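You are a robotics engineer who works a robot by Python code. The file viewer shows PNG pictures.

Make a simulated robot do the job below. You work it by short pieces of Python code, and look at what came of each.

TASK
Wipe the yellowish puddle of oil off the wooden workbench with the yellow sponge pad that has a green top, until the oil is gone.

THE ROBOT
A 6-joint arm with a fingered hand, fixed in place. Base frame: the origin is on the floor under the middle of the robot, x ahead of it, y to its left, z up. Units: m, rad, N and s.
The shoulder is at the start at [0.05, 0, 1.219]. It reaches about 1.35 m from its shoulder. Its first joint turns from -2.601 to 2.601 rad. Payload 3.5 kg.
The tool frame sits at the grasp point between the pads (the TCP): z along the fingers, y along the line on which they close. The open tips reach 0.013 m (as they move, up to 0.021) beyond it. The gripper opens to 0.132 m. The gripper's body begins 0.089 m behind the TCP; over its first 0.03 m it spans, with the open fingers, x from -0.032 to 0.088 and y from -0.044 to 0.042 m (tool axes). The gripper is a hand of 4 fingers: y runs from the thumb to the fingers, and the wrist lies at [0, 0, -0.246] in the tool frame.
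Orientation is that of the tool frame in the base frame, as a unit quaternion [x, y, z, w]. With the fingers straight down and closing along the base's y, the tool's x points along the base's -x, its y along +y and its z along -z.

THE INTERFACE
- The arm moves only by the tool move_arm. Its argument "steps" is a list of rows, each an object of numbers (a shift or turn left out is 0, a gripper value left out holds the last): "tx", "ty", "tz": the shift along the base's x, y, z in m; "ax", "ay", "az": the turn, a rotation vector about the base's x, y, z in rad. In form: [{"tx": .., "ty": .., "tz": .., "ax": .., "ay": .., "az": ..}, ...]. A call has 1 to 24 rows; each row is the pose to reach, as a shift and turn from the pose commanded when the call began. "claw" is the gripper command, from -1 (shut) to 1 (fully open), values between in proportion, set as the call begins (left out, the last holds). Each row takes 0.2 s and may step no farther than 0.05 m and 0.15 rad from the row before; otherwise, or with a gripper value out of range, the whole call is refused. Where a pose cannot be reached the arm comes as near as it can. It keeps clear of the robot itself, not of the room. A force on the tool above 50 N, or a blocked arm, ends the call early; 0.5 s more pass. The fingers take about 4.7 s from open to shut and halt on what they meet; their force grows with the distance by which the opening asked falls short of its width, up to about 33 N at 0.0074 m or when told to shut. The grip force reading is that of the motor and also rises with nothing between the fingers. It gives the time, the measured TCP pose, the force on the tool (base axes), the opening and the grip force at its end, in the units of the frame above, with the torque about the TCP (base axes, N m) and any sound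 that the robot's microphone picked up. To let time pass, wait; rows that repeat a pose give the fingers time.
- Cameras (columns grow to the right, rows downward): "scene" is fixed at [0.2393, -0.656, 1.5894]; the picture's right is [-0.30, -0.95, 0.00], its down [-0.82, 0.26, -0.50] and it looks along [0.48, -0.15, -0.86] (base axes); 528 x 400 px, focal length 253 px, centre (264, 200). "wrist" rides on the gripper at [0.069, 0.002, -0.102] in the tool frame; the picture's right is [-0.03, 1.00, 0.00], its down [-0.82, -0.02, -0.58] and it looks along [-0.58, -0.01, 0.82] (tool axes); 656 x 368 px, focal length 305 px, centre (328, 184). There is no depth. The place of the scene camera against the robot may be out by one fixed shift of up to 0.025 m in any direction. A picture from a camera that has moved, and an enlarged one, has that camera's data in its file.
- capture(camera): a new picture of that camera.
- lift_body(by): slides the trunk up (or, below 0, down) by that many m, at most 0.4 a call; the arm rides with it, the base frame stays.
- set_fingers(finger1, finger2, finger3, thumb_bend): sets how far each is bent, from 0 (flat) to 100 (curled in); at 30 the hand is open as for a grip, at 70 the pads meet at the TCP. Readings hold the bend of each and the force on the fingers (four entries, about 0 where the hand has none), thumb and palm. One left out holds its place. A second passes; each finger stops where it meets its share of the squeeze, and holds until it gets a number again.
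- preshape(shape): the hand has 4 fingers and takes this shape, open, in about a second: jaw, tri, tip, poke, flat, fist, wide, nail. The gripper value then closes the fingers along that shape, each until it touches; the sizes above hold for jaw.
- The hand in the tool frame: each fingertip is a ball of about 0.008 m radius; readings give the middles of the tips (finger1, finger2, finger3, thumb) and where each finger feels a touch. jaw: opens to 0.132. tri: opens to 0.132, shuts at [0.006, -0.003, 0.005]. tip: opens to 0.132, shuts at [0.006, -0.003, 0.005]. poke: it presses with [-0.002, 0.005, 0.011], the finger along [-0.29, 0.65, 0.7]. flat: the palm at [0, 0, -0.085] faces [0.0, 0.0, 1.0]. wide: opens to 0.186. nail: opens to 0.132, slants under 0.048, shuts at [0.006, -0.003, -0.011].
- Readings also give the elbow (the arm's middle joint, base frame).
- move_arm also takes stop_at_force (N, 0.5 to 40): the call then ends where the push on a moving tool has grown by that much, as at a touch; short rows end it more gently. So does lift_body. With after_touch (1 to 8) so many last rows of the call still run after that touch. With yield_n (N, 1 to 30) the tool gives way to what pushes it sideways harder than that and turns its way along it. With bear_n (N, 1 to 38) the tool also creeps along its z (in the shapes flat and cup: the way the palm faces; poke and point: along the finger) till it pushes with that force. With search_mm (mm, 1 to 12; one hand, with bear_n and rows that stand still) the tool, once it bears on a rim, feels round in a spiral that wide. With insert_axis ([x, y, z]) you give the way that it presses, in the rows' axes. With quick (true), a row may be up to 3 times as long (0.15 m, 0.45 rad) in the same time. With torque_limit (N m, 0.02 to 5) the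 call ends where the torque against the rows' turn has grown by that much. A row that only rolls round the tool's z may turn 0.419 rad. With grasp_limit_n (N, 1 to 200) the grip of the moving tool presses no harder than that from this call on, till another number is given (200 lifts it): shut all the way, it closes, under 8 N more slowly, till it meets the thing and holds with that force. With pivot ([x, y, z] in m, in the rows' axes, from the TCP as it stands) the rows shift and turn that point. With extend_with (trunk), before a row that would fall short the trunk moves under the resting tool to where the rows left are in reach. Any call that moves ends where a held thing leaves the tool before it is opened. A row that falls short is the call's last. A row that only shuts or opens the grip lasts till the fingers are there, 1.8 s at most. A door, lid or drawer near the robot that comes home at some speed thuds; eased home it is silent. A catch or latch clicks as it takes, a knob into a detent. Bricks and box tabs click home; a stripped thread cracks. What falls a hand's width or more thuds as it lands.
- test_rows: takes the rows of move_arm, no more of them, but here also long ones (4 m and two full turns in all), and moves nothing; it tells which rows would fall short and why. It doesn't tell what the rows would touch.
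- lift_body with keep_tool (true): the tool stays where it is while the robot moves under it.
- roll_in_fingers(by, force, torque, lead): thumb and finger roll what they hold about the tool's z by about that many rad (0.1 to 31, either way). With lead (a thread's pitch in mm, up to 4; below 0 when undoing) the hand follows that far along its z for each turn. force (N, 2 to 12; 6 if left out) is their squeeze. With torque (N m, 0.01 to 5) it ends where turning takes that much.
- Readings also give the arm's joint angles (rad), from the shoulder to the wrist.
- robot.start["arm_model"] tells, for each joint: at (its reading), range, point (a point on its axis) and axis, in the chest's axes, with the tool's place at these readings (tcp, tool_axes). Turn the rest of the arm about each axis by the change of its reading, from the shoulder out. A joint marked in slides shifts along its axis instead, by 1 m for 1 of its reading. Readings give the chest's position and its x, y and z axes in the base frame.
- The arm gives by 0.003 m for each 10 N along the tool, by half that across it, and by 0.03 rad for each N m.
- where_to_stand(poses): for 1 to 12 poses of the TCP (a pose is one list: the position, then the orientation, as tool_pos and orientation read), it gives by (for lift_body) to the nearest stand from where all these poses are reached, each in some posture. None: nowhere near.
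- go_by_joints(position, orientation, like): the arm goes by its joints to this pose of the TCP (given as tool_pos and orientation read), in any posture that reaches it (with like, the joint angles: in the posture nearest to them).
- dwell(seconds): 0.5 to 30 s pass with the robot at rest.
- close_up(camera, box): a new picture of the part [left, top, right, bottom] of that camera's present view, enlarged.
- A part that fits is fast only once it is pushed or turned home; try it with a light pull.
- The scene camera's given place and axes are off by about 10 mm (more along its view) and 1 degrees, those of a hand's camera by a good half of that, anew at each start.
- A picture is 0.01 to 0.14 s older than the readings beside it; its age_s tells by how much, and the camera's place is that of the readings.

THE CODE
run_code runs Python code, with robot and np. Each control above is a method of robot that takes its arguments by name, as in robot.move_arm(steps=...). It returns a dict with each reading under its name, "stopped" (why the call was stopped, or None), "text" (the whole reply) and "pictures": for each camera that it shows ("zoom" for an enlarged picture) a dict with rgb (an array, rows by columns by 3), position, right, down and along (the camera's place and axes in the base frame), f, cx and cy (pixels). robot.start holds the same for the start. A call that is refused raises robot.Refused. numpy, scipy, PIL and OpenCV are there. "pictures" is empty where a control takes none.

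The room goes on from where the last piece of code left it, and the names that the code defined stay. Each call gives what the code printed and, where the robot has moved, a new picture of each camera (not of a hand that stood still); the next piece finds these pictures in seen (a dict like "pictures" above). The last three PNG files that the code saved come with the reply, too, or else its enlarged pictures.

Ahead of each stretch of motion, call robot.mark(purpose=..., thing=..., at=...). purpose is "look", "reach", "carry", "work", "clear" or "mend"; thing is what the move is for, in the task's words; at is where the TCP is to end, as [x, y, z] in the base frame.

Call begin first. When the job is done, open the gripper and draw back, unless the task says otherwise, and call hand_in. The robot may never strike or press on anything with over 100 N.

Request:
begin()

```text
The code runs in /workdir/runs/start0.
clock: 0.0
tool_pos: [0.9507, -0.1623, 0.9725]
orientation: [0.001, 1.0, 0.0, 0.0]
ft_force: [0.1, 0.2, 0.0]
torque: [0.01, 0.03, -0.01]
finger_gap: 0.1319
gripper_force: 0.1
shape: jaw
bend: [30.0, 30.0, 30.0, 30.0]
finger forces: [0.0, 0.2, 0.0, 0.0, 0.0, 0.0]
fingertips: [[0.0176, 0.0738, 0.0058], [-0.0186, 0.0744, 0.0049], [-0.0177, -0.0741, 0.0055], [0.018, -0.0735, 0.0047]]
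joint angles: [0.178, 0.0, 0.194, 0.243, 0.0, -1.571, -1.749]
elbow: [0.8532, -0.1456, 1.2176]
trunk travel left (down, up): [-0.884, 0.086]
chest position: [-0.0, 0.0001, 1.2197]
chest axes: [[1.0, 0.0, 0.0], [0.0, 1.0, 0.0], [0.0, 0.0, 1.0]]
at 0 s; pictures: scene, wrist
```

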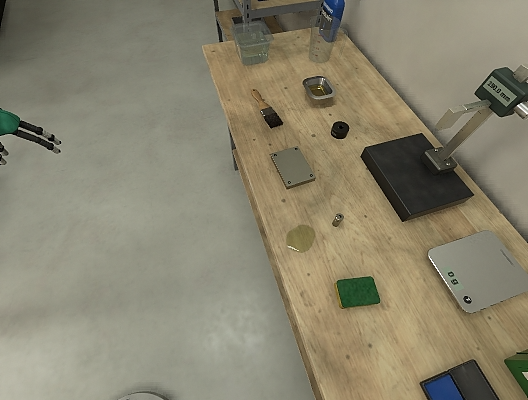

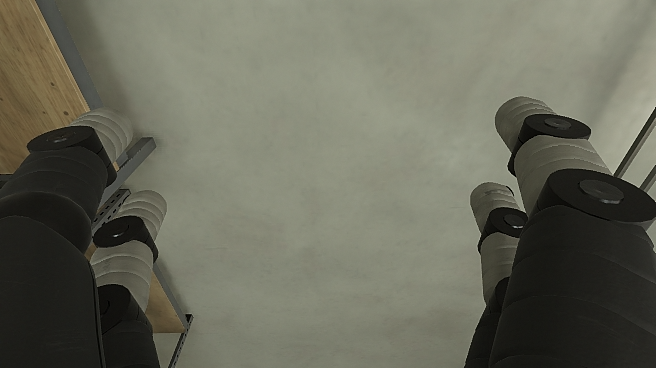

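```python
s=robot.start
for k,v in s.items():
    if k not in('pictures',): print(k,v)
for c,p in s['pictures'].items():
    print(c,{k:v for k,v in p.items() if k!='rgb'})
z1=robot.close_up(camera='scene',box=[270,195,402,325])
z2=robot.close_up(camera='scene',box=[320,260,400,320])
z3=robot.close_up(camera='scene',box=[275,205,355,265])
for z in(z1,z2,z3):
    print({k:(v if k!='rgb' else v.shape) for k,v in z['pictures']['zoom'].items()})
```

```text
stopped None
text clock: 0.0
tool_pos: [0.9507, -0.1623, 0.9725]
orientation: [0.001, 1.0, 0.0, 0.0]
ft_force: [0.1, 0.2, 0.0]
torque: [0.01, 0.03, -0.01]
finger_gap: 0.1319
gripper_force: 0.1
shape: jaw
bend: [30.0, 30.0, 30.0, 30.0]
finger forces: [0.0, 0.2, 0.0, 0.0, 0.0, 0.0]
fingertips: [[0.0176, 0.0738, 0.0058], [-0.0186, 0.0744, 0.0049], [-0.0177, -0.0741, 0.0055], [0.018, -0.0735, 0.0047]]
joint angles: [0.178, 0.0, 0.194, 0.243, 0.0, -1.571, -1.749]
elbow: [0.8532, -0.1456, 1.2176]
trunk travel left (down, up): [-0.884, 0.086]
chest position: [-0.0, 0.0001, 1.2197]
chest axes: [[1.0, 0.0, 0.0], [0.0, 1.0, 0.0], [0.0, 0.0, 1.0]]
clock 0.0
tool_pos [0.9507, -0.1623, 0.9725]
orientation [0.001, 1.0, 0.0, 0.0]
ft_force [0.1, 0.2, 0.0]
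torque [0.01, 0.03, -0.01]
finger_gap 0.1319
gripper_force 0.1
shape jaw
bend [30.0, 30.0, 30.0, 30.0]
finger forces [0.0, 0.2, 0.0, 0.0, 0.0, 0.0]
fingertips [[0.0176, 0.0738, 0.0058], [-0.0186, 0.0744, 0.0049], [-0.0177, -0.0741, 0.0055], [0.018, -0.0735, 0.0047]]
joint angles [0.178, 0.0, 0.194, 0.243, 0.0, -1.571, -1.749]
elbow [0.8532, -0.1456, 1.2176]
trunk travel left (down, up) [-0.884, 0.086]
chest position [-0.0, 0.0001, 1.2197]
chest axes [[1.0, 0.0, 0.0], [0.0, 1.0, 0.0], [0.0, 0.0, 1.0]]
arm_model {'at': [0.17837, 0.00017, 0.19286, 0.24243, -0.00017, -1.5708, -1.74899], 'range': [[-2.56563, 2.56563], [0.0, 0.0], [0.0, 0.31416], [0.0, 0.31416], [-2.86234, 2.86234], [-2.00713, 2.00713], [-3.00197, 3.00197]], 'point': [[0.05, 0.0, -0.11], [0.05, 0.0, 0.0], [0.5942, -0.0981, 0.0], [0.8524, -0.1446, 0.0], [0.8524, -0.1446, 0.0], [0.9508, -0.1623, 0.0], [0.9508, -0.1623, -0.065]], 'axis': [[0.0, 0.0, -1.0], [0.0, 0.0, 0.0], [0.9842, -0.1774, 0.0], [0.9842, -0.1774, 0.0], [0.9842, -0.1774, 0.0], [-0.1774, -0.9841, 0.0001], [0.0, -0.0001, -1.0]], 'slides': [False, False, True, True, False, False, False], 'tcp': [0.9508, -0.1624, -0.2463], 'tool_axes': [[-1.0, 0.0, 0.0], [0.0, 1.0, -0.0001], [0.0, -0.0001, -1.0]]}
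scene {'position': array([ 0.2393, -0.656 ,  1.5894]), 'right': array([-0.2974, -0.9548,  0.    ]), 'down': array([-0.8241,  0.2567, -0.5049]), 'along': array([ 0.482 , -0.1501, -0.8632]), 'f': 252.6, 'cx': 264.0, 'cy': 200.0, 'age_s': 0.101}
wrist {'position': array([ 0.8835, -0.1599,  1.0739]), 'right': array([2.550e-02, 9.997e-01, 1.000e-04]), 'down': array([ 0.8167, -0.0208,  0.5768]), 'along': array([ 0.5766, -0.0146, -0.8169]), 'f': 305.4, 'cx': 328.0, 'cy': 184.0, 'age_s': 0.033}
{'position': array([ 0.2393, -0.656 ,  1.5894]), 'right': array([-0.2974, -0.9548,  0.    ]), 'down': array([-0.8241,  0.2567, -0.5049]), 'along': array([ 0.482 , -0.1501, -0.8632]), 'f': 777.1, 'cx': 42.5, 'cy': 15.4, 'age_s': 0.101, 'rgb': (400, 528, 3)}
{'position': array([ 0.2393, -0.656 ,  1.5894]), 'right': array([-0.2974, -0.9548,  0.    ]), 'down': array([-0.8241,  0.2567, -0.5049]), 'along': array([ 0.482 , -0.1501, -0.8632]), 'f': 1667.0, 'cx': -369.6, 'cy': -394.0, 'age_s': 0.101, 'rgb': (400, 528, 3)}
{'position': array([ 0.2393, -0.656 ,  1.5894]), 'right': array([-0.2974, -0.9548,  0.    ]), 'down': array([-0.8241,  0.2567, -0.5049]), 'along': array([ 0.482 , -0.1501, -0.8632]), 'f': 1667.0, 'cx': -72.6, 'cy': -31.0, 'age_s': 0.101, 'rgb': (400, 528, 3)}
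at 0 s; pictures: 002_zoom.png, 003_zoom.png, 004_zoom.png
```

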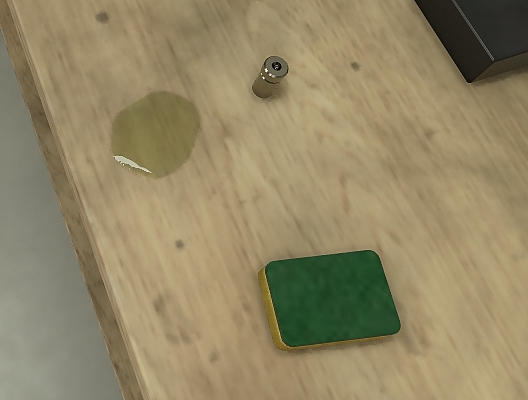

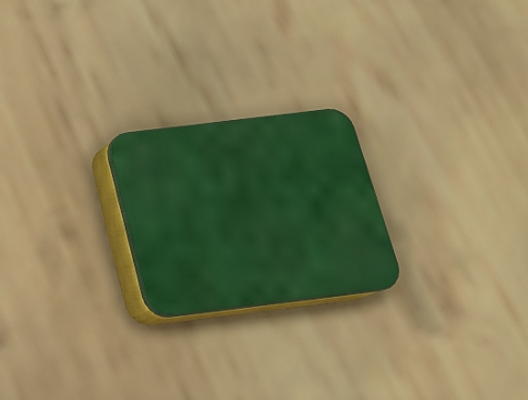

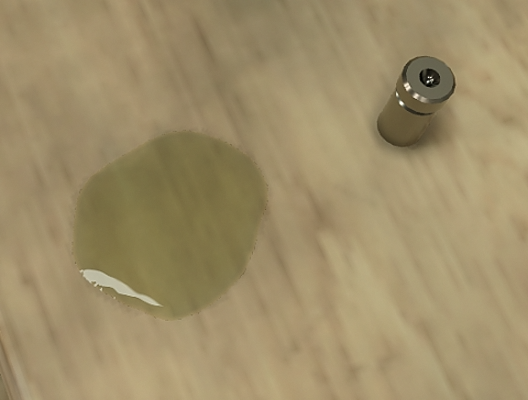

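```python
from PIL import Image
def ray(p,u,v):
    d=np.array(p['along'])+np.array(p['right'])*(u-p['cx'])/p['f']+np.array(p['down'])*(v-p['cy'])/p['f']
    return np.array(p['position']),d/np.linalg.norm(d)
def onz(p,u,v,z):
    o,d=ray(p,u,v); return o+d*(z-o[2])/d[2]
def proj(p,X):
    d=np.array(X)-np.array(p['position']); a=d@np.array(p['along'])
    return np.array([p['cx']+p['f']*(d@np.array(p['right']))/a,p['cy']+p['f']*(d@np.array(p['down']))/a])
S0=s['pictures']['scene'];W0=s['pictures']['wrist']
Z1,Z2,Z3=[z['pictures']['zoom'] for z in(z1,z2,z3)]
np.set_printoptions(precision=4,suppress=True)
for h in (0.7,0.75,0.8,0.85,0.9):
    print(h)
    print(' sponge',[onz(Z2,u,v,h+.03)[:2] for u,v in[(104,136),(348,105),(405,286),(148,320)]])
    print(' puddle',onz(Z3,170,225,h),'socket',onz(Z3,400,125,h))
    print(' edge',[onz(S0,u,v,h)[:2] for u,v in[(202,45),(260,220),(322,399)]])
    print(' wedge',[onz(W0,u,v,h)[:2] for u,v in[(35,0),(90,108),(186,331)]])
a=robot.close_up(camera='scene',box=[180,0,380,150])
b=robot.close_up(camera='wrist',box=[0,0,328,368])
c=robot.close_up(camera='scene',box=[0,90,106,170])
```

```text
0.7
 sponge [array([ 0.353 , -0.9412]), array([ 0.3302, -1.0663]), array([ 0.2454, -1.0491]), array([ 0.2685, -0.924 ])]
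 puddle [ 0.5344 -0.892   0.7   ] socket [ 0.5525 -1.0436  0.7   ]
 edge [array([ 1.944 , -0.7737]), array([ 0.6543, -0.7689]), array([ 0.0732, -0.7739])]
 wedge [array([ 0.9028, -0.4685]), array([ 1.0211, -0.4668]), array([ 1.5476, -0.4992])]
0.75
 sponge [array([ 0.3464, -0.9246]), array([ 0.3249, -1.0424]), array([ 0.2451, -1.0262]), array([ 0.2668, -0.9084])]
 puddle [ 0.5178 -0.8787  0.75  ] socket [ 0.5348 -1.0218  0.75  ]
 edge [array([ 1.8482, -0.7671]), array([ 0.631 , -0.7626]), array([ 0.0825, -0.7672])]
 wedge [array([ 0.9002, -0.4272]), array([ 1.0027, -0.4258]), array([ 1.4588, -0.4538])]
0.8
 sponge [array([ 0.3398, -0.908 ]), array([ 0.3196, -1.0186]), array([ 0.2447, -1.0034]), array([ 0.2651, -0.8928])]
 puddle [ 0.5012 -0.8655  0.8   ] socket [ 0.5172 -1.      0.8   ]
 edge [array([ 1.7524, -0.7605]), array([ 0.6077, -0.7562]), array([ 0.0919, -0.7606])]
 wedge [array([ 0.8976, -0.386 ]), array([ 0.9843, -0.3847]), array([ 1.37  , -0.4085])]
0.85
 sponge [array([ 0.3332, -0.8914]), array([ 0.3143, -0.9947]), array([ 0.2444, -0.9805]), array([ 0.2634, -0.8772])]
 puddle [ 0.4847 -0.8522  0.85  ] socket [ 0.4996 -0.9782  0.85  ]
 edge [array([ 1.6565, -0.7539]), array([ 0.5843, -0.7499]), array([ 0.1012, -0.754 ])]
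 wedge [array([ 0.8951, -0.3447]), array([ 0.9659, -0.3437]), array([ 1.2812, -0.3631])]
0.9
 sponge [array([ 0.3266, -0.8748]), array([ 0.309 , -0.9708]), array([ 0.244 , -0.9576]), array([ 0.2617, -0.8616])]
 puddle [ 0.4681 -0.8389  0.9   ] socket [ 0.482  -0.9564  0.9   ]
 edge [array([ 1.5607, -0.7473]), array([ 0.561 , -0.7435]), array([ 0.1105, -0.7474])]
 wedge [array([ 0.8925, -0.3034]), array([ 0.9475, -0.3027]), array([ 1.1924, -0.3177])]
at 0 s; pictures: 005_zoom.png, 006_zoom.png, 007_zoom.png
```

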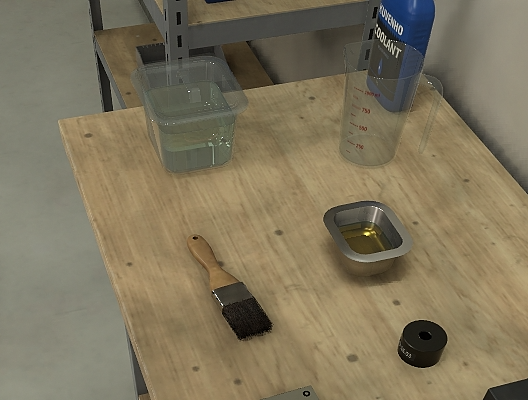

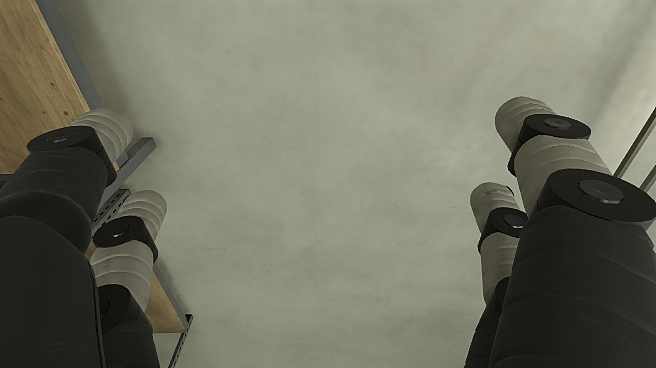

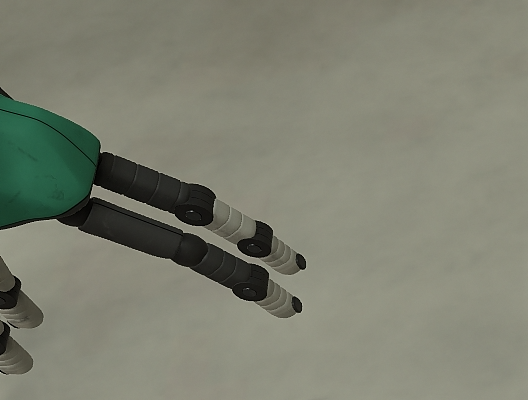

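```python
print(onz(S0,236,169,0),onz(W0,150,142,0))
d=robot.close_up(camera='scene',box=[190,100,296,180])
C=c['pictures']['zoom']
for t in s['fingertips']:
    X=np.array(s['tool_pos'])+np.array([-t[0],t[1],-t[2]]); print(X,proj(C,X))
from scipy.spatial.transform import Rotation as R
def quat(yaw): return (R.from_euler('z',yaw)*R.from_quat([0,1,0,0])).as_quat()
for yaw in (-np.pi/2-0.18,-0.18):
  for P in ([0.29,-0.96,0.82],[0.5,-0.87,0.82],[0.6,-0.87,0.82],[0.29,-0.96,1.0]):
    print(yaw,P,robot.where_to_stand(poses=[P+list(quat(yaw))])['text'])
```

```text
[ 1.4615 -0.8063  0.    ] [ 1.422  -0.8721  0.    ]
[ 0.9331 -0.0885  0.9667] [118.5611 370.1068]
[ 0.9693 -0.0879  0.9676] [125.499  326.6017]
[ 0.9684 -0.2364  0.967 ] [374.1776 276.1291]
[ 0.9327 -0.2358  0.9678] [368.8702 315.495 ]
-1.7507963267948965 [0.29, -0.96, 0.82] by: None
-1.7507963267948965 [0.5, -0.87, 0.82] by: None
-1.7507963267948965 [0.6, -0.87, 0.82] by: None
-1.7507963267948965 [0.29, -0.96, 1.0] by: None
-0.18 [0.29, -0.96, 0.82] by: None
-0.18 [0.5, -0.87, 0.82] by: None
-0.18 [0.6, -0.87, 0.82] by: None
-0.18 [0.29, -0.96, 1.0] by: None
at 0 s; pictures: scene, wrist, 008_zoom.png
```

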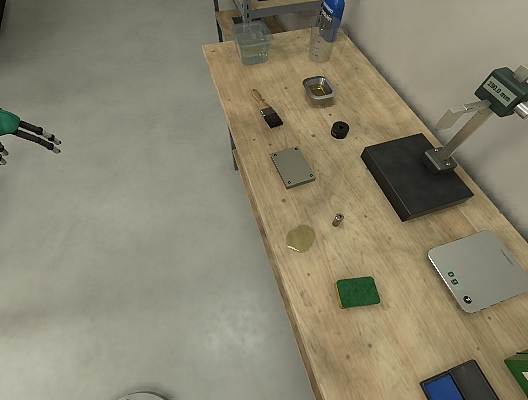

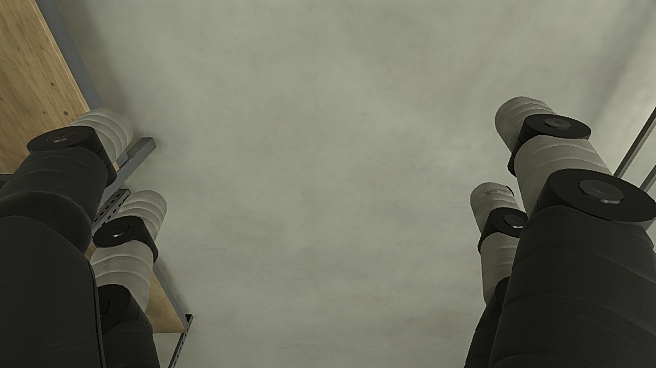

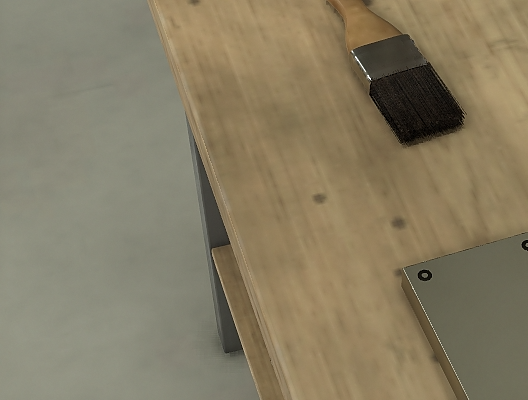

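```python
P0=np.array(s['tool_pos'])
def row(d,yaw=0): return dict(tx=float(d[0]),ty=float(d[1]),tz=float(d[2]),az=float(yaw))
for yaw in (-np.pi/2-0.18,-0.18):
  for P in ([0.29,-0.92,1.05],[0.29,-0.92,1.0],[0.29,-0.92,0.97],[0.29,-0.92,0.92],[0.29,-0.92,0.85],[0.55,-0.85,0.92]):
    print(yaw,P,robot.test_rows(steps=[row(np.array(P)-P0,yaw)])['text'])
print(robot.where_to_stand(poses=[list(P0)+[0,1,0,0]]))
```

```text
-1.7507963267948965 [0.29, -0.92, 1.05] would fall short: row 1 (row 1: the arm can't take that pose from this posture; short by 0.985 m and 1.71 rad; no clear posture reaches the last pose from here; with extend_with the robot looks for a place from which the rows are in reach)
fingertips at the last pose, as now bent (base frame): [[0.366, -0.916, 1.045], [0.36, -0.951, 1.045], [0.214, -0.925, 1.045], [0.22, -0.889, 1.045]]
-1.7507963267948965 [0.29, -0.92, 1.0] would fall short: row 1 (row 1: the arm can't take that pose from this posture; short by 0.946 m and 1.658 rad; no clear posture reaches the last pose from here; with extend_with the robot looks for a place from which the rows are in reach)
fingertips at the last pose, as now bent (base frame): [[0.366, -0.916, 0.995], [0.36, -0.951, 0.995], [0.214, -0.925, 0.995], [0.22, -0.889, 0.995]]
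-1.7507963267948965 [0.29, -0.92, 0.97] every row is in reach
fingertips at the last pose, as now bent (base frame): [[0.366, -0.916, 0.965], [0.36, -0.951, 0.965], [0.214, -0.925, 0.965], [0.22, -0.889, 0.965]]
-1.7507963267948965 [0.29, -0.92, 0.92] would fall short: row 1 (row 1: the arm can't take that pose from this posture; short by 0.947 m and 1.658 rad; no clear posture reaches the last pose from here; with extend_with the robot looks for a place from which the rows are in reach)
fingertips at the last pose, as now bent (base frame): [[0.366, -0.916, 0.915], [0.36, -0.951, 0.915], [0.214, -0.925, 0.915], [0.22, -0.889, 0.915]]
-1.7507963267948965 [0.29, -0.92, 0.85] would fall short: row 1 (row 1: the arm can't take that pose from this posture; short by 0.999 m and 1.728 rad; no clear posture reaches the last pose from here; with extend_with the robot looks for a place from which the rows are in reach)
fingertips at the last pose, as now bent (base frame): [[0.366, -0.916, 0.845], [0.36, -0.951, 0.845], [0.214, -0.925, 0.845], [0.22, -0.889, 0.845]]
-1.7507963267948965 [0.55, -0.85, 0.92] would fall short: row 1 (row 1: the arm can't take that pose from this posture; short by 0.76 m and 1.676 rad; no clear posture reaches the last pose from here; with extend_with the robot looks for a place from which the rows are in reach)
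fingertips at the last pose, as now bent (base frame): [[0.626, -0.846, 0.915], [0.62, -0.881, 0.915], [0.474, -0.855, 0.915], [0.48, -0.819, 0.915]]
-0.18 [0.29, -0.92, 1.05] would fall short: row 1 (row 1: the arm can't take that pose from this posture; short by 0.985 m and 0.175 rad; no clear posture reaches the last pose from here; with extend_with the robot looks for a place from which the rows are in reach)
fingertips at the last pose, as now bent (base frame): [[0.286, -0.844, 1.045], [0.321, -0.85, 1.045], [0.295, -0.996, 1.045], [0.259, -0.99, 1.045]]
-0.18 [0.29, -0.92, 1.0] would fall short: row 1 (row 1: the arm can't take that pose from this posture; short by 0.946 m and 0.157 rad; no clear posture reaches the last pose from here; with extend_with the robot looks for a place from which the rows are in reach)
fingertips at the last pose, as now bent (base frame): [[0.286, -0.844, 0.995], [0.321, -0.85, 0.995], [0.295, -0.996, 0.995], [0.259, -0.99, 0.995]]
-0.18 [0.29, -0.92, 0.97] every row is in reach
fingertips at the last pose, as now bent (base frame): [[0.286, -0.844, 0.965], [0.321, -0.85, 0.965], [0.295, -0.996, 0.965], [0.259, -0.99, 0.965]]
-0.18 [0.29, -0.92, 0.92] would fall short: row 1 (row 1: the arm can't take that pose from this posture; short by 0.947 m and 0.157 rad; no clear posture reaches the last pose from here; with extend_with the robot looks for a place from which the rows are in reach)
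fingertips at the last pose, as now bent (base frame): [[0.286, -0.844, 0.915], [0.321, -0.85, 0.915], [0.295, -0.996, 0.915], [0.259, -0.99, 0.915]]
-0.18 [0.29, -0.92, 0.85] would fall short: row 1 (row 1: the arm can't take that pose from this posture; short by 0.999 m and 0.175 rad; no clear posture reaches the last pose from here; with extend_with the robot looks for a place from which the rows are in reach)
fingertips at the last pose, as now bent (base frame): [[0.286, -0.844, 0.845], [0.321, -0.85, 0.845], [0.295, -0.996, 0.845], [0.259, -0.99, 0.845]]
-0.18 [0.55, -0.85, 0.92] would fall short: row 1 (row 1: the arm can't take that pose from this posture; short by 0.76 m and 0.175 rad; no clear posture reaches the last pose from here; with extend_with the robot looks for a place from which the rows are in reach)
fingertips at the last pose, as now bent (base frame): [[0.546, -0.774, 0.915], [0.581, -0.78, 0.915], [0.555, -0.926, 0.915], [0.519, -0.92, 0.915]]
{'stopped': None, 'text': 'by: 0.0', 'by': 0.0, 'pictures': {}}
at 0 s; pictures: scene, wrist
```

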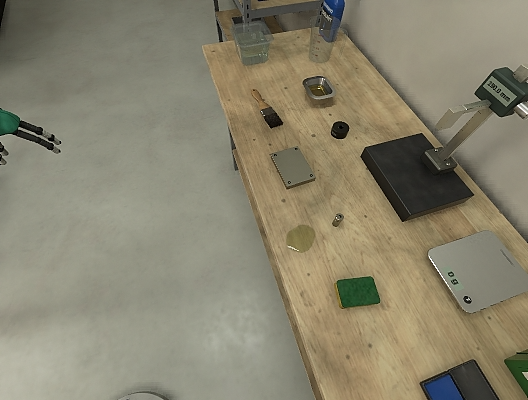

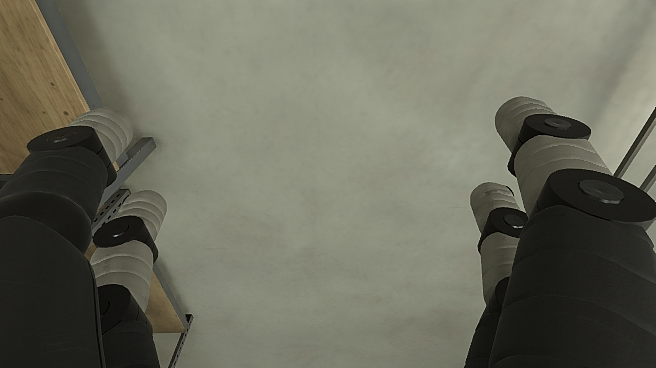

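```python
for dz in (0.003,0.005,0.01,0.02,0.04,0.07,-0.005,-0.01,-0.02,-0.04,-0.08):
    print(dz,robot.test_rows(steps=[row([0,0,dz])])['text'].split('\n')[0])
print(robot.test_rows(steps=[row([0,-0.02*i,0.005*i]) for i in range(1,13)])['text'])
for z in (0.9725,0.9525,0.9225,0.8725,1.0225,0.95):
    print(z,robot.where_to_stand(poses=[[0.29,-0.92,z]+list(quat(-1.75))])['text'])
```

```text
0.003 would fall short: row 1 (row 1: the arm can't take that pose from this posture; short by 0.003 m and 0.0 rad; no clear posture reaches the last pose from here; with extend_with the robot looks for a place from which the rows are in reach)
0.005 would fall short: row 1 (row 1: the arm can't take that pose from this posture; short by 0.005 m and 0.0 rad; no clear posture reaches the last pose from here; with extend_with the robot looks for a place from which the rows are in reach)
0.01 would fall short: row 1 (row 1: the arm can't take that pose from this posture; short by 0.01 m and 0.0 rad; no clear posture reaches the last pose from here; with extend_with the robot looks for a place from which the rows are in reach)
0.02 would fall short: row 1 (row 1: the arm can't take that pose from this posture; short by 0.02 m and 0.0 rad; no clear posture reaches the last pose from here; with extend_with the robot looks for a place from which the rows are in reach)
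0.04 would fall short: row 1 (row 1: the arm can't take that pose from this posture; short by 0.041 m and 0.0 rad; no clear posture reaches the last pose from here; with extend_with the robot looks for a place from which the rows are in reach)
0.07 would fall short: row 1 (row 1: the arm can't take that pose from this posture; short by 0.07 m and 0.0 rad; no clear posture reaches the last pose from here; with extend_with the robot looks for a place from which the rows are in reach)
-0.005 would fall short: row 1 (row 1: the arm can't take that pose from this posture; short by 0.005 m and 0.0 rad; no clear posture reaches the last pose from here; with extend_with the robot looks for a place from which the rows are in reach)
-0.01 would fall short: row 1 (row 1: the arm can't take that pose from this posture; short by 0.01 m and 0.0 rad; no clear posture reaches the last pose from here; with extend_with the robot looks for a place from which the rows are in reach)
-0.02 would fall short: row 1 (row 1: the arm can't take that pose from this posture; short by 0.02 m and 0.0 rad; no clear posture reaches the last pose from here; with extend_with the robot looks for a place from which the rows are in reach)
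-0.04 would fall short: row 1 (row 1: the arm can't take that pose from this posture; short by 0.039 m and 0.0 rad; no clear posture reaches the last pose from here; with extend_with the robot looks for a place from which the rows are in reach)
-0.08 would fall short: row 1 (row 1: the arm can't take that pose from this posture; short by 0.079 m and 0.0 rad; no clear posture reaches the last pose from here; with extend_with the robot looks for a place from which the rows are in reach)
would fall short: row 1, 2, 3, 4, 5, 6, 7, 8, 9, 10, 11, 12 (row 1: the arm can't take that pose from this posture; short by 0.016 m and 0.0 rad; no clear posture reaches the last pose from here; with extend_with the robot looks for a place from which the rows are in reach)
fingertips at the last pose, as now bent (base frame): [[0.933, -0.328, 1.028], [0.969, -0.328, 1.028], [0.969, -0.476, 1.028], [0.933, -0.476, 1.028]]
0.9725 by: 0.0
0.9525 by: None
0.9225 by: None
0.8725 by: -0.1
1.0225 by: None
0.95 by: None
at 0 s; pictures: scene, wrist
```

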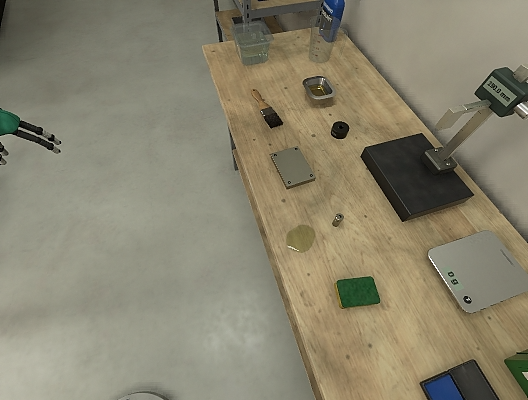

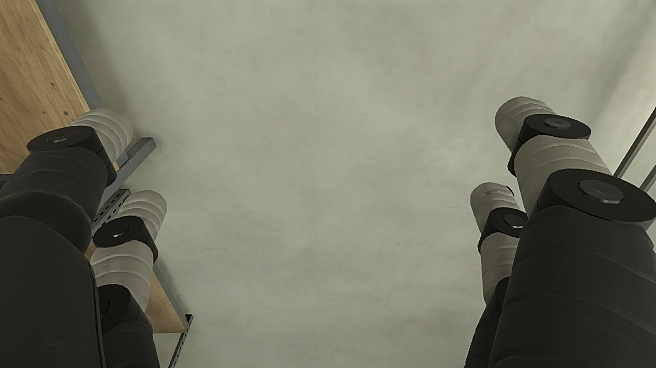

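```python
def ease(n,k=3):
    w=np.array([min(1,(i+1)/(k+1),(n-i)/(k+1)) for i in range(n)]); return np.cumsum(w)/w.sum()
def show(r):
    print(r['text'])
T=np.array([0.37,-0.81,1.03]); yaw=-1.75
robot.mark(purpose='reach',thing='yellow sponge pad with a green top',at=[0.285,-0.915,0.92])
r=robot.move_arm(steps=[row((T-P0)*f,yaw*f) for f in ease(22)],claw=1)
show(r)
```

```text
clock: 0.8
tool_pos: [0.926, -0.1888, 0.973]
orientation: [0.034, 0.999, 0.0, 0.0]
ft_force: [-0.1, 0.3, -0.2]
torque: [0.03, 0.0, 0.01]
finger_gap: 0.1319
gripper_force: 0.2
shape: jaw
bend: [30.0, 30.0, 30.0, 30.0]
finger forces: [0.0, 0.0, 0.0, 0.0, 0.0, 0.0]
fingertips: [[0.0176, 0.0738, 0.0058], [-0.0186, 0.0744, 0.0049], [-0.0177, -0.0741, 0.0055], [0.018, -0.0735, 0.0047]]
joint angles: [0.211, 0.0, 0.183, 0.232, 0.0, -1.571, -1.712]
elbow: [0.8297, -0.1659, 1.2165]
out of reach, approached as far as the arm can: row 3 (row 3: the arm can't take that pose from this posture; short by 0.034 m and 0.07 rad)
joints allow a turn about the tool's z of: [4.712, -1.222]
trunk travel left (down, up): [-0.884, 0.086]
chest position: [-0.0002, -0.0, 1.2197]
chest axes: [[1.0, 0.0002, 0.0002], [-0.0002, 1.0, 0.0001], [-0.0002, -0.0001, 1.0]]
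at 1 s; pictures: scene, wrist
```

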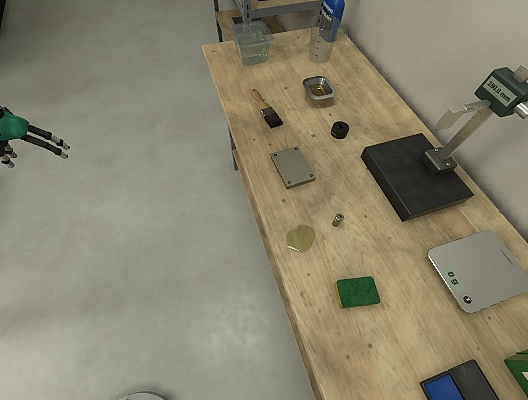

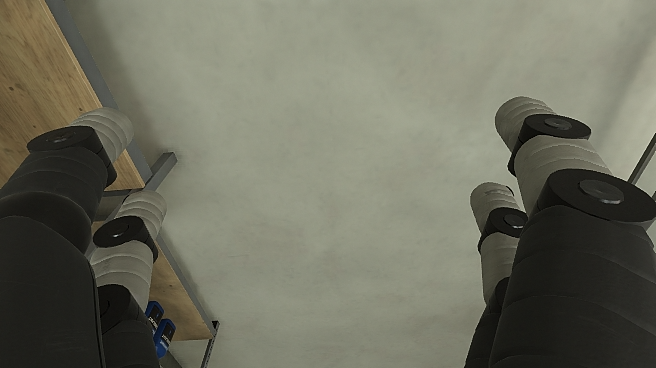

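```python
def yaw_of(r):
    m=R.from_quat(r['orientation']).as_matrix(); return np.arctan2(-m[0,1],m[1,1])
r=robot.lift_body(by=0.06); print(r['tool_pos'],r['orientation'],r['stopped'])
P=np.array(r['tool_pos']); d=T-P; d[2]=0; dy=yaw-yaw_of(r)
st=[row(d*f,dy*f) for f in ease(21)]
t=robot.test_rows(steps=st)['text']; print(t)
if t.startswith('every'):
    r=robot.move_arm(steps=st); show(r)
```

```text
[0.9282, -0.1864, 1.0325] [0.034, 0.999, -0.001, 0.0] None
would fall short: row 16 (row 16: the arm can't take that pose from this posture; short by 0.023 m and 0.052 rad; another posture of the arm reaches the last pose; with extend_with the robot looks for a place from which the rows are in reach)
fingertips at the last pose, as now bent (base frame): [[0.446, -0.807, 1.028], [0.439, -0.842, 1.028], [0.293, -0.816, 1.028], [0.3, -0.78, 1.028]]
at 2 s; pictures: scene, wrist
```

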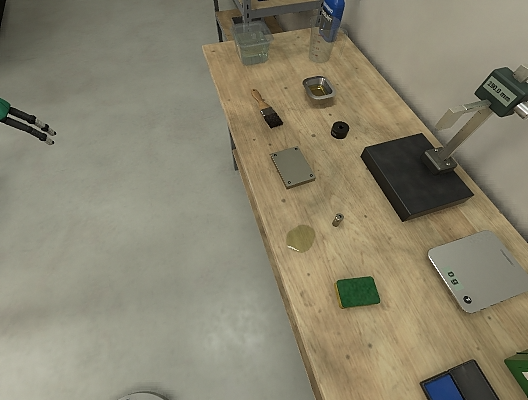

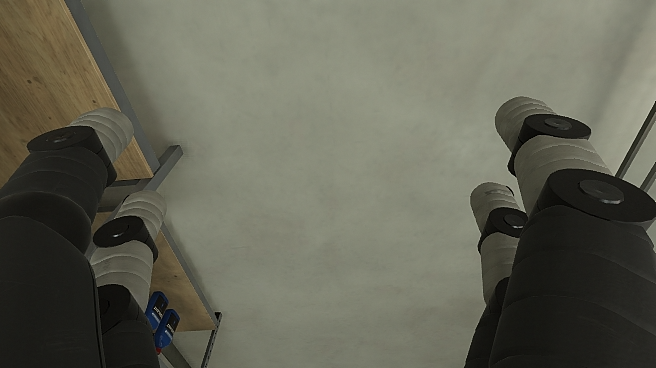

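```python
print(r['text'])
for n in (21,22,24):
  for dz in (0,-0.001,-0.002,0.001):
    st=[row(d*f+[0,0,dz],dy*f) for f in ease(n)]
    print(n,dz,robot.test_rows(steps=st)['text'][:150])
```

```text
clock: 2.0
tool_pos: [0.9282, -0.1864, 1.0325]
orientation: [0.034, 0.999, -0.001, 0.0]
ft_force: [0.8, 0.6, -0.3]
torque: [0.02, 0.02, 0.01]
finger_gap: 0.1319
gripper_force: 0.1
shape: jaw
bend: [30.0, 30.0, 30.0, 30.0]
finger forces: [0.0, 0.0, 0.0, 0.1, 0.0, 0.0]
fingertips: [[0.0176, 0.0738, 0.0058], [-0.0186, 0.0744, 0.0049], [-0.0177, -0.0741, 0.0055], [0.018, -0.0735, 0.0047]]
joint angles: [0.209, 0.0, 0.185, 0.234, 0.0, -1.571, -1.712]
elbow: [0.8298, -0.1649, 1.2788]
trunk travel left (down, up): [-0.944, 0.026]
chest position: [0.001, 0.0008, 1.279]
chest axes: [[1.0, 0.0, -0.0001], [0.0, 1.0, 0.0], [0.0001, 0.0, 1.0]]
21 0 would fall short: row 16 (row 16: the arm can't take that pose from this posture; short by 0.023 m and 0.052 rad; another posture of the arm reaches t
21 -0.001 every row is in reach
fingertips at the last pose, as now bent (base frame): [[0.446, -0.807, 1.027], [0.439, -0.842, 1.027], [0.293, -0.816, 1.027], 
21 -0.002 would fall short: row 5, 6, 7, 9 (row 5: the arm can't take that pose from this posture; short by 0.034 m and 0.07 rad; no clear posture reaches the l
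21 0.001 would fall short: row 14, 15, 16, 17, 18, 19 (row 14: the arm can't take that pose from this posture; short by 0.024 m and 0.052 rad; another posture 
22 0 would fall short: row 16 (row 16: the arm can't take that pose from this posture; short by 0.011 m and 0.017 rad; another posture of the arm reaches t
22 -0.001 every row is in reach
fingertips at the last pose, as now bent (base frame): [[0.446, -0.807, 1.027], [0.439, -0.842, 1.027], [0.293, -0.816, 1.027], 
22 -0.002 would fall short: row 5, 6, 7, 9 (row 5: the arm can't take that pose from this posture; short by 0.032 m and 0.07 rad; no clear posture reaches the l
22 0.001 would fall short: row 14, 16, 17, 18, 19 (row 14: the arm can't take that pose from this posture; short by 0.023 m and 0.052 rad; another posture of t
24 0 would fall short: row 16 (row 16: the arm can't take that pose from this posture; short by 0.01 m and 0.017 rad; another posture of the arm reaches th
24 -0.001 every row is in reach
fingertips at the last pose, as now bent (base frame): [[0.446, -0.807, 1.027], [0.439, -0.842, 1.027], [0.293, -0.816, 1.027], 
24 -0.002 would fall short: row 5, 6, 7, 9 (row 5: the arm can't take that pose from this posture; short by 0.029 m and 0.052 rad; no clear posture reaches the 
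24 0.001 would fall short: row 14, 16, 17, 18, 19, 21 (row 14: the arm can't take that pose from this posture; short by 0.011 m and 0.017 rad; another posture
at 2 s; pictures: scene, wrist
```

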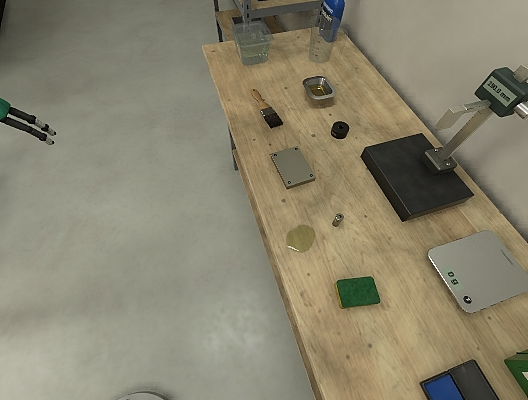

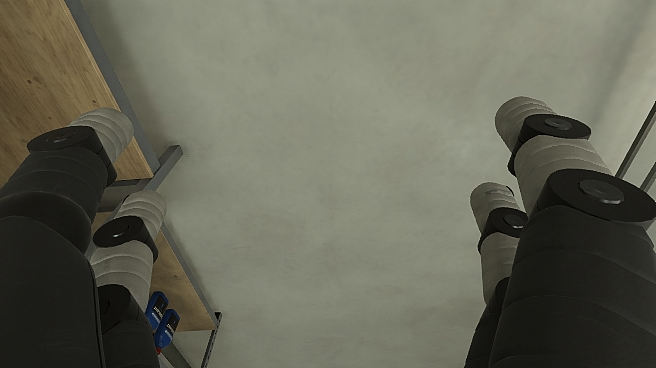

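```python
def level(rows,cands=(-0.002,-0.0015,-0.001,-0.0005,0,0.0005,0.001,0.0015,0.002)):
    ok=[]
    for dz in cands:
        st=[dict(q,tz=q.get('tz',0)+dz) for q in rows]
        if robot.test_rows(steps=st)['text'].startswith('every'): ok.append(dz)
    print('ok dz',ok)
    if not ok: raise RuntimeError('no level')
    dz=float(np.median(ok))
    return [dict(q,tz=q.get('tz',0)+dz) for q in rows]
st=level([row(d*f,dy*f) for f in ease(21)])
r=robot.move_arm(steps=st); show(r)
```

```text
ok dz [-0.001, -0.0005]
clock: 6.8
tool_pos: [0.3685, -0.8126, 1.0334]
orientation: [0.767, 0.641, 0.003, -0.002]
ft_force: [-1.2, 0.4, 0.0]
torque: [-0.02, 0.01, 0.02]
finger_gap: 0.1319
gripper_force: 0.0
shape: jaw
bend: [30.0, 30.0, 30.0, 30.0]
finger forces: [0.1, 0.0, 0.0, 0.1, 0.0, 0.1]
fingertips: [[0.0176, 0.0738, 0.0058], [-0.0186, 0.0744, 0.0049], [-0.0177, -0.0741, 0.0055], [0.018, -0.0735, 0.0047]]
joint angles: [1.197, 0.0, 0.176, 0.216, 0.003, -1.574, -1.021]
elbow: [0.3339, -0.7198, 1.2807]
joints allow a turn about the tool's z of: [4.014, -1.92]
trunk travel left (down, up): [-0.944, 0.026]
chest position: [0.0009, 0.0009, 1.279]
chest axes: [[1.0, -0.0001, 0.0], [0.0001, 1.0, -0.0001], [0.0, 0.0001, 1.0]]
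at 7 s; pictures: scene, wrist
```

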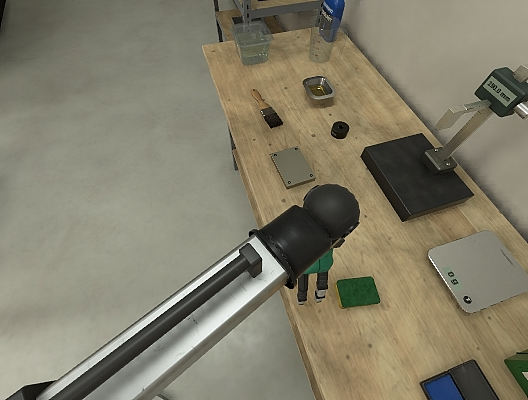

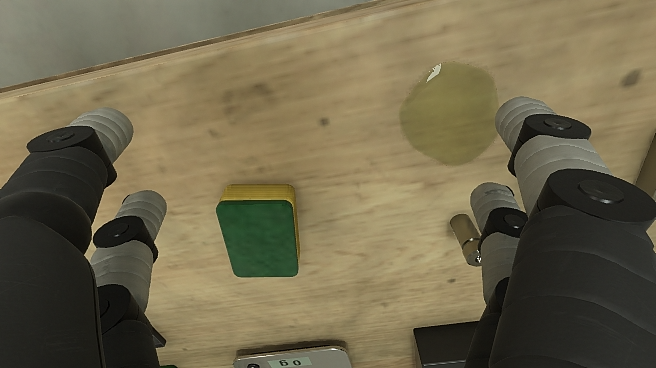

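```python
W1=seen['wrist']; S1=seen['scene']; r1=r
print({k:v for k,v in W1.items() if k!='rgb'})
A1=robot.close_up(camera='wrist',box=[160,175,356,285])['pictures']['zoom']
B1=robot.close_up(camera='wrist',box=[300,45,540,180])['pictures']['zoom']
C1=robot.close_up(camera='scene',box=[285,250,391,330])['pictures']['zoom']
for h in (0.78,0.8,0.82,0.84,0.86,0.88,0.9):
    a,b=onz(Z1,180,244,h),onz(Z1,102,17,h); a2,b2=onz(W1,324,122,h),onz(W1,631,78,h)
    print(h,a[:2],a2[:2],b[:2],b2[:2],np.linalg.norm(a-b),np.linalg.norm(a2-b2))
```

```text
{'position': array([ 0.3826, -0.7437,  1.1354]), 'right': array([ 0.9797, -0.2006,  0.0014]), 'down': array([-0.165 , -0.8022,  0.5738]), 'along': array([-0.1139, -0.5624, -0.8191]), 'f': 305.4, 'cx': 328.0, 'cy': 184.0, 'age_s': 0.022}
0.78 [ 0.3889 -0.8508] [ 0.3472 -0.8945] [ 0.6678 -0.8645] [ 0.7025 -0.9125] 0.2792721312652243 0.3557992946157519
0.8 [ 0.3852 -0.846 ] [ 0.3492 -0.886 ] [ 0.6572 -0.8594] [ 0.6845 -0.903 ] 0.27237141144152216 0.335776824462924
0.82 [ 0.3815 -0.8412] [ 0.3512 -0.8775] [ 0.6466 -0.8542] [ 0.6665 -0.8935] 0.26547069161782016 0.31575435431009613
0.84 [ 0.3778 -0.8364] [ 0.3532 -0.869 ] [ 0.636  -0.8491] [ 0.6485 -0.884 ] 0.25856997179411806 0.29573188415726814
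0.86 [ 0.3741 -0.8316] [ 0.3552 -0.8605] [ 0.6254 -0.8439] [ 0.6305 -0.8745] 0.25166925197041584 0.2757094140044403
0.88 [ 0.3704 -0.8268] [ 0.3571 -0.852 ] [ 0.6149 -0.8388] [ 0.6125 -0.865 ] 0.24476853214671376 0.25568694385161245
0.9 [ 0.3667 -0.8219] [ 0.3591 -0.8436] [ 0.6043 -0.8336] [ 0.5945 -0.8555] 0.23786781232301166 0.23566447369878443
at 7 s; pictures: 080_zoom.png, 081_zoom.png, 082_zoom.png
```

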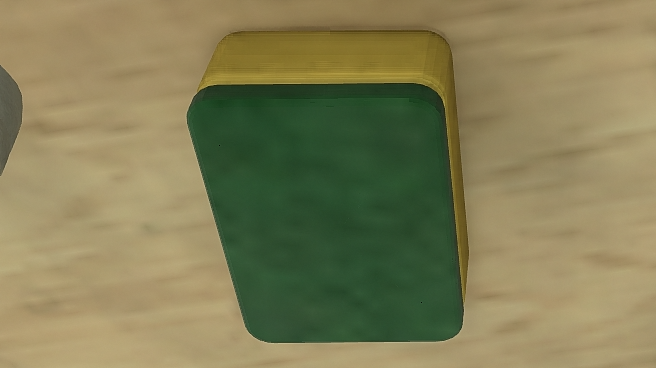

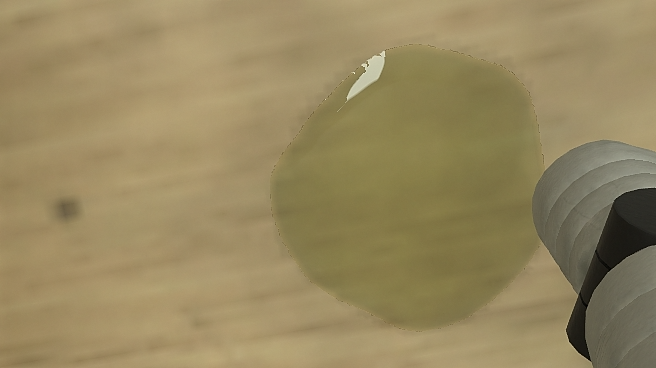

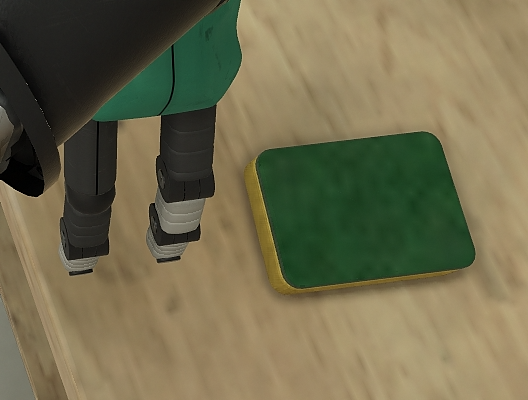

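```python
H=0.897
for zt in (0.92,0.925,0.93):
    cs=np.array([onz(A1,u,v,zt) for u,v in[(181,99),(443,97),(465,341),(252,344)]])
    print(zt,cs[:,:2].round(4).tolist(),cs.mean(0),[round(np.linalg.norm(cs[i]-cs[(i+1)%4]),4) for i in range(4)])
    e=(cs[2]-cs[1])+(cs[3]-cs[0]); e2=cs[1]-cs[0]+cs[2]-cs[3]
    print('  long dir',np.arctan2(e[1],e[0]),'short',np.arctan2(e2[1],e2[0])-np.pi/2)
print('bottom',onz(A1,222,31,H),onz(A1,450,30,H))
pud=np.array([onz(B1,u,v,H) for u,v in[(271,190),(290,140),(345,78),(410,43),(470,53),(520,78),(541,130),(541,245),(490,300),(430,331),(375,318),(305,280),(277,235)]])
print(pud[:,:2],pud.min(0),pud.max(0))
print('socket',onz(W1,460,222,H))
print('edge',onz(W1,0,95,H),onz(W1,380,5,H))
print('plate',[onz(S0,u,v,H+0.012)+[-0.009,-0.022,0] for u,v in[(270,154),(297,147),(315,179),(287,188)]])
```

```text
0.92 [[0.2473, -0.8931], [0.3167, -0.9067], [0.2966, -1.0068], [0.2279, -0.9942]] [ 0.2721 -0.9502  0.92  ] [np.float64(0.0708), np.float64(0.1021), np.float64(0.0699), np.float64(0.1029)]
  long dir -1.7648454175904909 short -1.7584552290797808
0.925 [[0.2504, -0.8896], [0.3183, -0.9029], [0.2986, -1.0007], [0.2315, -0.9884]] [ 0.2747 -0.9454  0.925 ] [np.float64(0.0691), np.float64(0.0997), np.float64(0.0683), np.float64(0.1005)]
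  long dir -1.7648454175904906 short -1.758455229079782
0.93 [[0.2536, -0.8862], [0.3198, -0.8991], [0.3006, -0.9946], [0.2351, -0.9825]] [ 0.2773 -0.9406  0.93  ] [np.float64(0.0675), np.float64(0.0974), np.float64(0.0667), np.float64(0.0981)]
  long dir -1.7648454175904909 short -1.75845522907978
bottom [ 0.2545 -0.8882  0.897 ] [ 0.3182 -0.9009  0.897 ]
[[ 0.4207 -0.851 ]
 [ 0.4272 -0.8367]
 [ 0.4432 -0.822 ]
 [ 0.4608 -0.8161]
 [ 0.477  -0.8221]
 [ 0.4911 -0.8318]
 [ 0.4985 -0.8483]
 [ 0.5026 -0.8864]
 [ 0.4885 -0.9037]
 [ 0.4696 -0.912 ]
 [ 0.4515 -0.9031]
 [ 0.4293 -0.884 ]
 [ 0.4215 -0.8663]] [ 0.4207 -0.912   0.897 ] [ 0.5026 -0.8161  0.897 ]
socket [ 0.4748 -0.9827  0.897 ]
edge [ 0.1128 -0.771   0.897 ] [ 0.4135 -0.7698  0.897 ]
plate [array([ 0.7817, -0.8717,  0.909 ]), array([ 0.7838, -0.9733,  0.909 ]), array([ 0.6367, -0.9798,  0.909 ]), array([ 0.6309, -0.8801,  0.909 ])]
at 7 s; pictures: none, as the robot has not moved
```

```python
G=np.array([0.276,-0.9435,0])
P=np.array(r['tool_pos']); d=G-np.array([0.37,-0.81,0]); d=G-P; d[2]=0; dy=-1.762-yaw_of(r)
st=level([row(d*f,dy*f) for f in ease(6,2)])
r=robot.move_arm(steps=st,claw=0.6); show(r)
```

```text
ok dz [-0.001, -0.0005, 0, 0.0005, 0.001, 0.0015]
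clock: 8.5
tool_pos: [0.276, -0.9422, 1.033]
orientation: [0.772, 0.636, -0.001, 0.0]
ft_force: [-0.3, -0.2, -0.6]
torque: [0.03, -0.03, -0.01]
finger_gap: 0.1032
gripper_force: 0.1
shape: jaw
bend: [38.0, 38.0, 38.0, 39.0]
finger forces: [0.0, 0.1, 0.0, 0.1, 0.0, 0.1]
fingertips: [[0.0184, 0.0597, 0.005], [-0.0178, 0.06, 0.005], [-0.0178, -0.0601, 0.0046], [0.0177, -0.0604, 0.0049]]
joint angles: [1.335, 0.0, 0.225, 0.264, 0.0, -1.569, -1.141]
elbow: [0.2525, -0.8436, 1.2786]
joints allow a turn about the tool's z of: [4.014, -1.745]
trunk travel left (down, up): [-0.944, 0.026]
chest position: [0.0009, 0.0007, 1.279]
chest axes: [[1.0, -0.0001, 0.0], [0.0001, 1.0, 0.0], [0.0, 0.0, 1.0]]
at 9 s; pictures: scene, wrist
```

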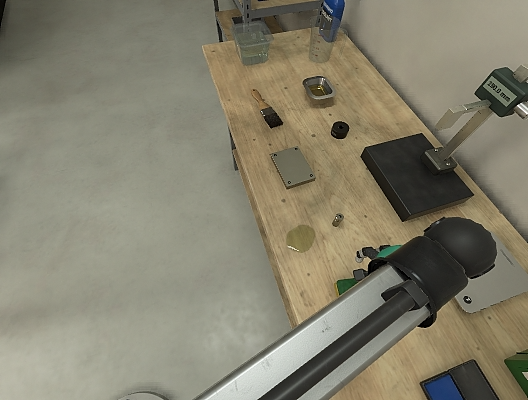

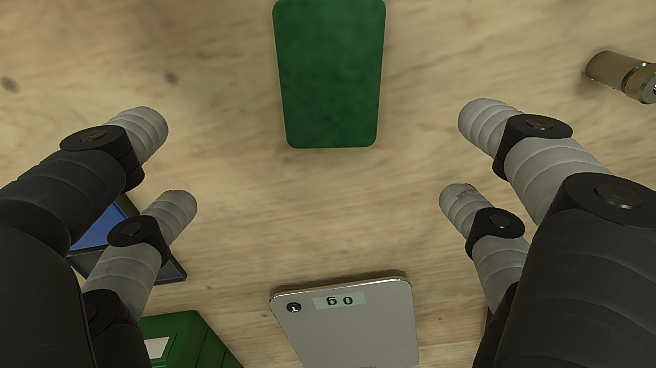

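```python
W2=seen['wrist']; r2=r
A2=robot.close_up(camera='wrist',box=[180,0,480,168])['pictures']['zoom']
import cv2
def green_outline(p,z):
    im=p['rgb'].astype(int); m=((im[...,1]-im[...,0])>12).astype(np.uint8)
    m=cv2.morphologyEx(m,cv2.MORPH_OPEN,np.ones((3,3),np.uint8))
    c=max(cv2.findContours(m,cv2.RETR_EXTERNAL,cv2.CHAIN_APPROX_NONE)[0],key=cv2.contourArea)[:,0]
    return np.array([onz(p,u,v,z)[:2] for u,v in c])
el=np.array([np.cos(-1.762),np.sin(-1.762)]); es=np.array([-el[1],el[0]])
for z in (0.92,0.925,0.93,0.935):
    for p in (A1,A2):
        o=green_outline(p,z)-np.array(r['tool_pos'][:2])
        print(z,np.array([(o@el).min(),(o@el).max(),(o@es).min(),(o@es).max()]))
print('socket',onz(W2,598,66,H))
```

```text
0.92 [-0.0473  0.0593 -0.0378  0.0326]
0.92 [-0.055   0.0463 -0.0313  0.0386]
0.925 [-0.0512  0.0529 -0.0354  0.0334]
0.925 [-0.0553  0.0436 -0.0305  0.0378]
0.93 [-0.0551  0.0465 -0.0329  0.0342]
0.93 [-0.0557  0.0409 -0.0297  0.037 ]
0.935 [-0.059   0.0402 -0.0305  0.035 ]
0.935 [-0.056   0.0382 -0.0289  0.0362]
socket [ 0.4774 -0.9768  0.897 ]
at 9 s; pictures: 094_zoom.png
```

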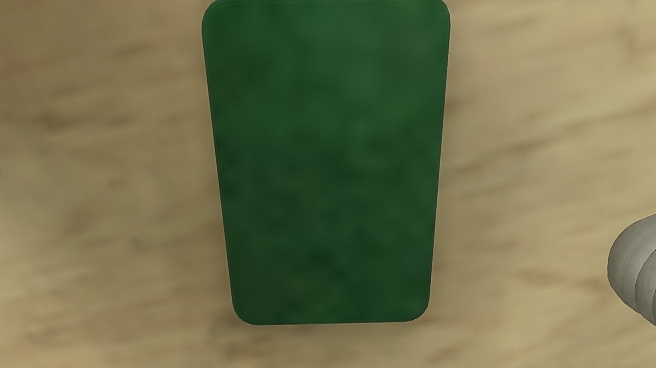

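```python
from scipy.optimize import minimize
from scipy.ndimage import gaussian_filter,map_coordinates
def corr(p,w):
    M=np.array([p['right'],p['down'],p['along']]).T@R.from_rotvec(w).as_matrix()
    return dict(p,right=M[:,0],down=M[:,1],along=M[:,2])
def projN(p,X):
    d=X-np.array(p['position']); a=d@np.array(p['along'])
    return p['cx']+p['f']*(d@np.array(p['right']))/a,p['cy']+p['f']*(d@np.array(p['down']))/a
def ortho(p,h,xs,ys):
    X,Y=np.meshgrid(xs,ys); u,v=projN(p,np.stack([X,Y,X*0+h],-1))
    return cv2.remap(p['rgb'],(u-.5).astype('f4'),(v-.5).astype('f4'),cv2.INTER_LINEAR)
xs=np.arange(0.12,0.5,0.001); ys=np.arange(-0.88,-1.2,-0.001)
def wood(im):
    im=im.astype(float); m=(im[...,0]>110)&(im[...,0]-im[...,2]>35)&(im[...,0]-im[...,2]<85)
    return cv2.erode(m.astype('u1'),np.ones((13,13),'u1'))>0
def hp(im,m):
    g=im.astype(float).mean(-1); return gaussian_filter(g,1)-gaussian_filter(g*m,5)/(gaussian_filter(m*1.,5)+1e-6)
def sc(h,w):
    a=ortho(corr(W1,w),h,xs,ys);b=ortho(corr(W2,w),h,xs,ys); m=wood(a)&wood(b)
    return np.corrcoef(hp(a,m)[m],hp(b,m)[m])[0,1]
for h in np.arange(0.894,0.914,0.002): print(round(h,3),round(sc(h,[0,0,0]),3))
o=minimize(lambda x:-sc(0.9+x[0]*.001,x[1:]*.004),[4,0,0,0],method='Nelder-Mead',options=dict(initial_simplex=np.array([4,0,0,0])+np.vstack([np.zeros(4),2*np.eye(4)]),xatol=.02,fatol=1e-4))
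print(o.x,o.fun); wc=o.x[1:]*.004; Hc=0.9+o.x[0]*.001
for z in (0.925,0.93,0.935):
    for p in (A1,A2):
        oo=green_outline(corr(p,wc),z)-np.array(r['tool_pos'][:2])
        print(z,np.array([(oo@el).min(),(oo@el).max(),(oo@es).min(),(oo@es).max()]))
```

```text
0.894 -0.19
0.896 -0.238
0.898 -0.192
0.9 -0.009
0.902 0.33
0.904 0.704
0.906 0.924
0.908 0.849
0.91 0.523
0.912 0.134
0.914 -0.145
[ 6.8953 -0.5544  2.5245  0.4643] -0.969414865187325
0.925 [-0.0506  0.0538 -0.0323  0.0362]
0.925 [-0.0547  0.0443 -0.0282  0.0399]
0.93 [-0.0545  0.0474 -0.03    0.0369]
0.93 [-0.0551  0.0416 -0.0274  0.039 ]
0.935 [-0.0584  0.041  -0.0276  0.0376]
0.935 [-0.0554  0.0388 -0.0267  0.0382]
at 9 s; pictures: none, as the robot has not moved
```

```python
robot.mark(purpose='reach',thing='yellow sponge pad with a green top',at=[0.28,-0.936,0.925])
r=robot.lift_body(by=0.925-r['tool_pos'][2]); show(r)
```

```text
clock: 10.3
tool_pos: [0.2758, -0.9419, 0.9249]
orientation: [0.772, 0.636, -0.001, 0.0]
ft_force: [-0.4, 0.1, -0.6]
torque: [-0.01, 0.01, 0.02]
finger_gap: 0.1049
gripper_force: 0.1
shape: jaw
bend: [38.0, 38.0, 38.0, 38.0]
finger forces: [0.0, 0.1, 0.0, 0.0, 0.0, 0.0]
fingertips: [[0.0183, 0.0608, 0.0047], [-0.0183, 0.0613, 0.0054], [-0.0175, -0.0605, 0.0057], [0.0177, -0.0604, 0.0049]]
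joint angles: [1.335, 0.0, 0.225, 0.264, 0.0, -1.569, -1.141]
elbow: [0.2532, -0.8453, 1.1709]
trunk travel left (down, up): [-0.836, 0.134]
chest position: [0.0011, 0.0005, 1.1703]
chest axes: [[1.0, 0.0, 0.0], [0.0, 1.0, 0.0], [0.0, 0.0, 1.0]]
at 10 s; pictures: scene, wrist
```

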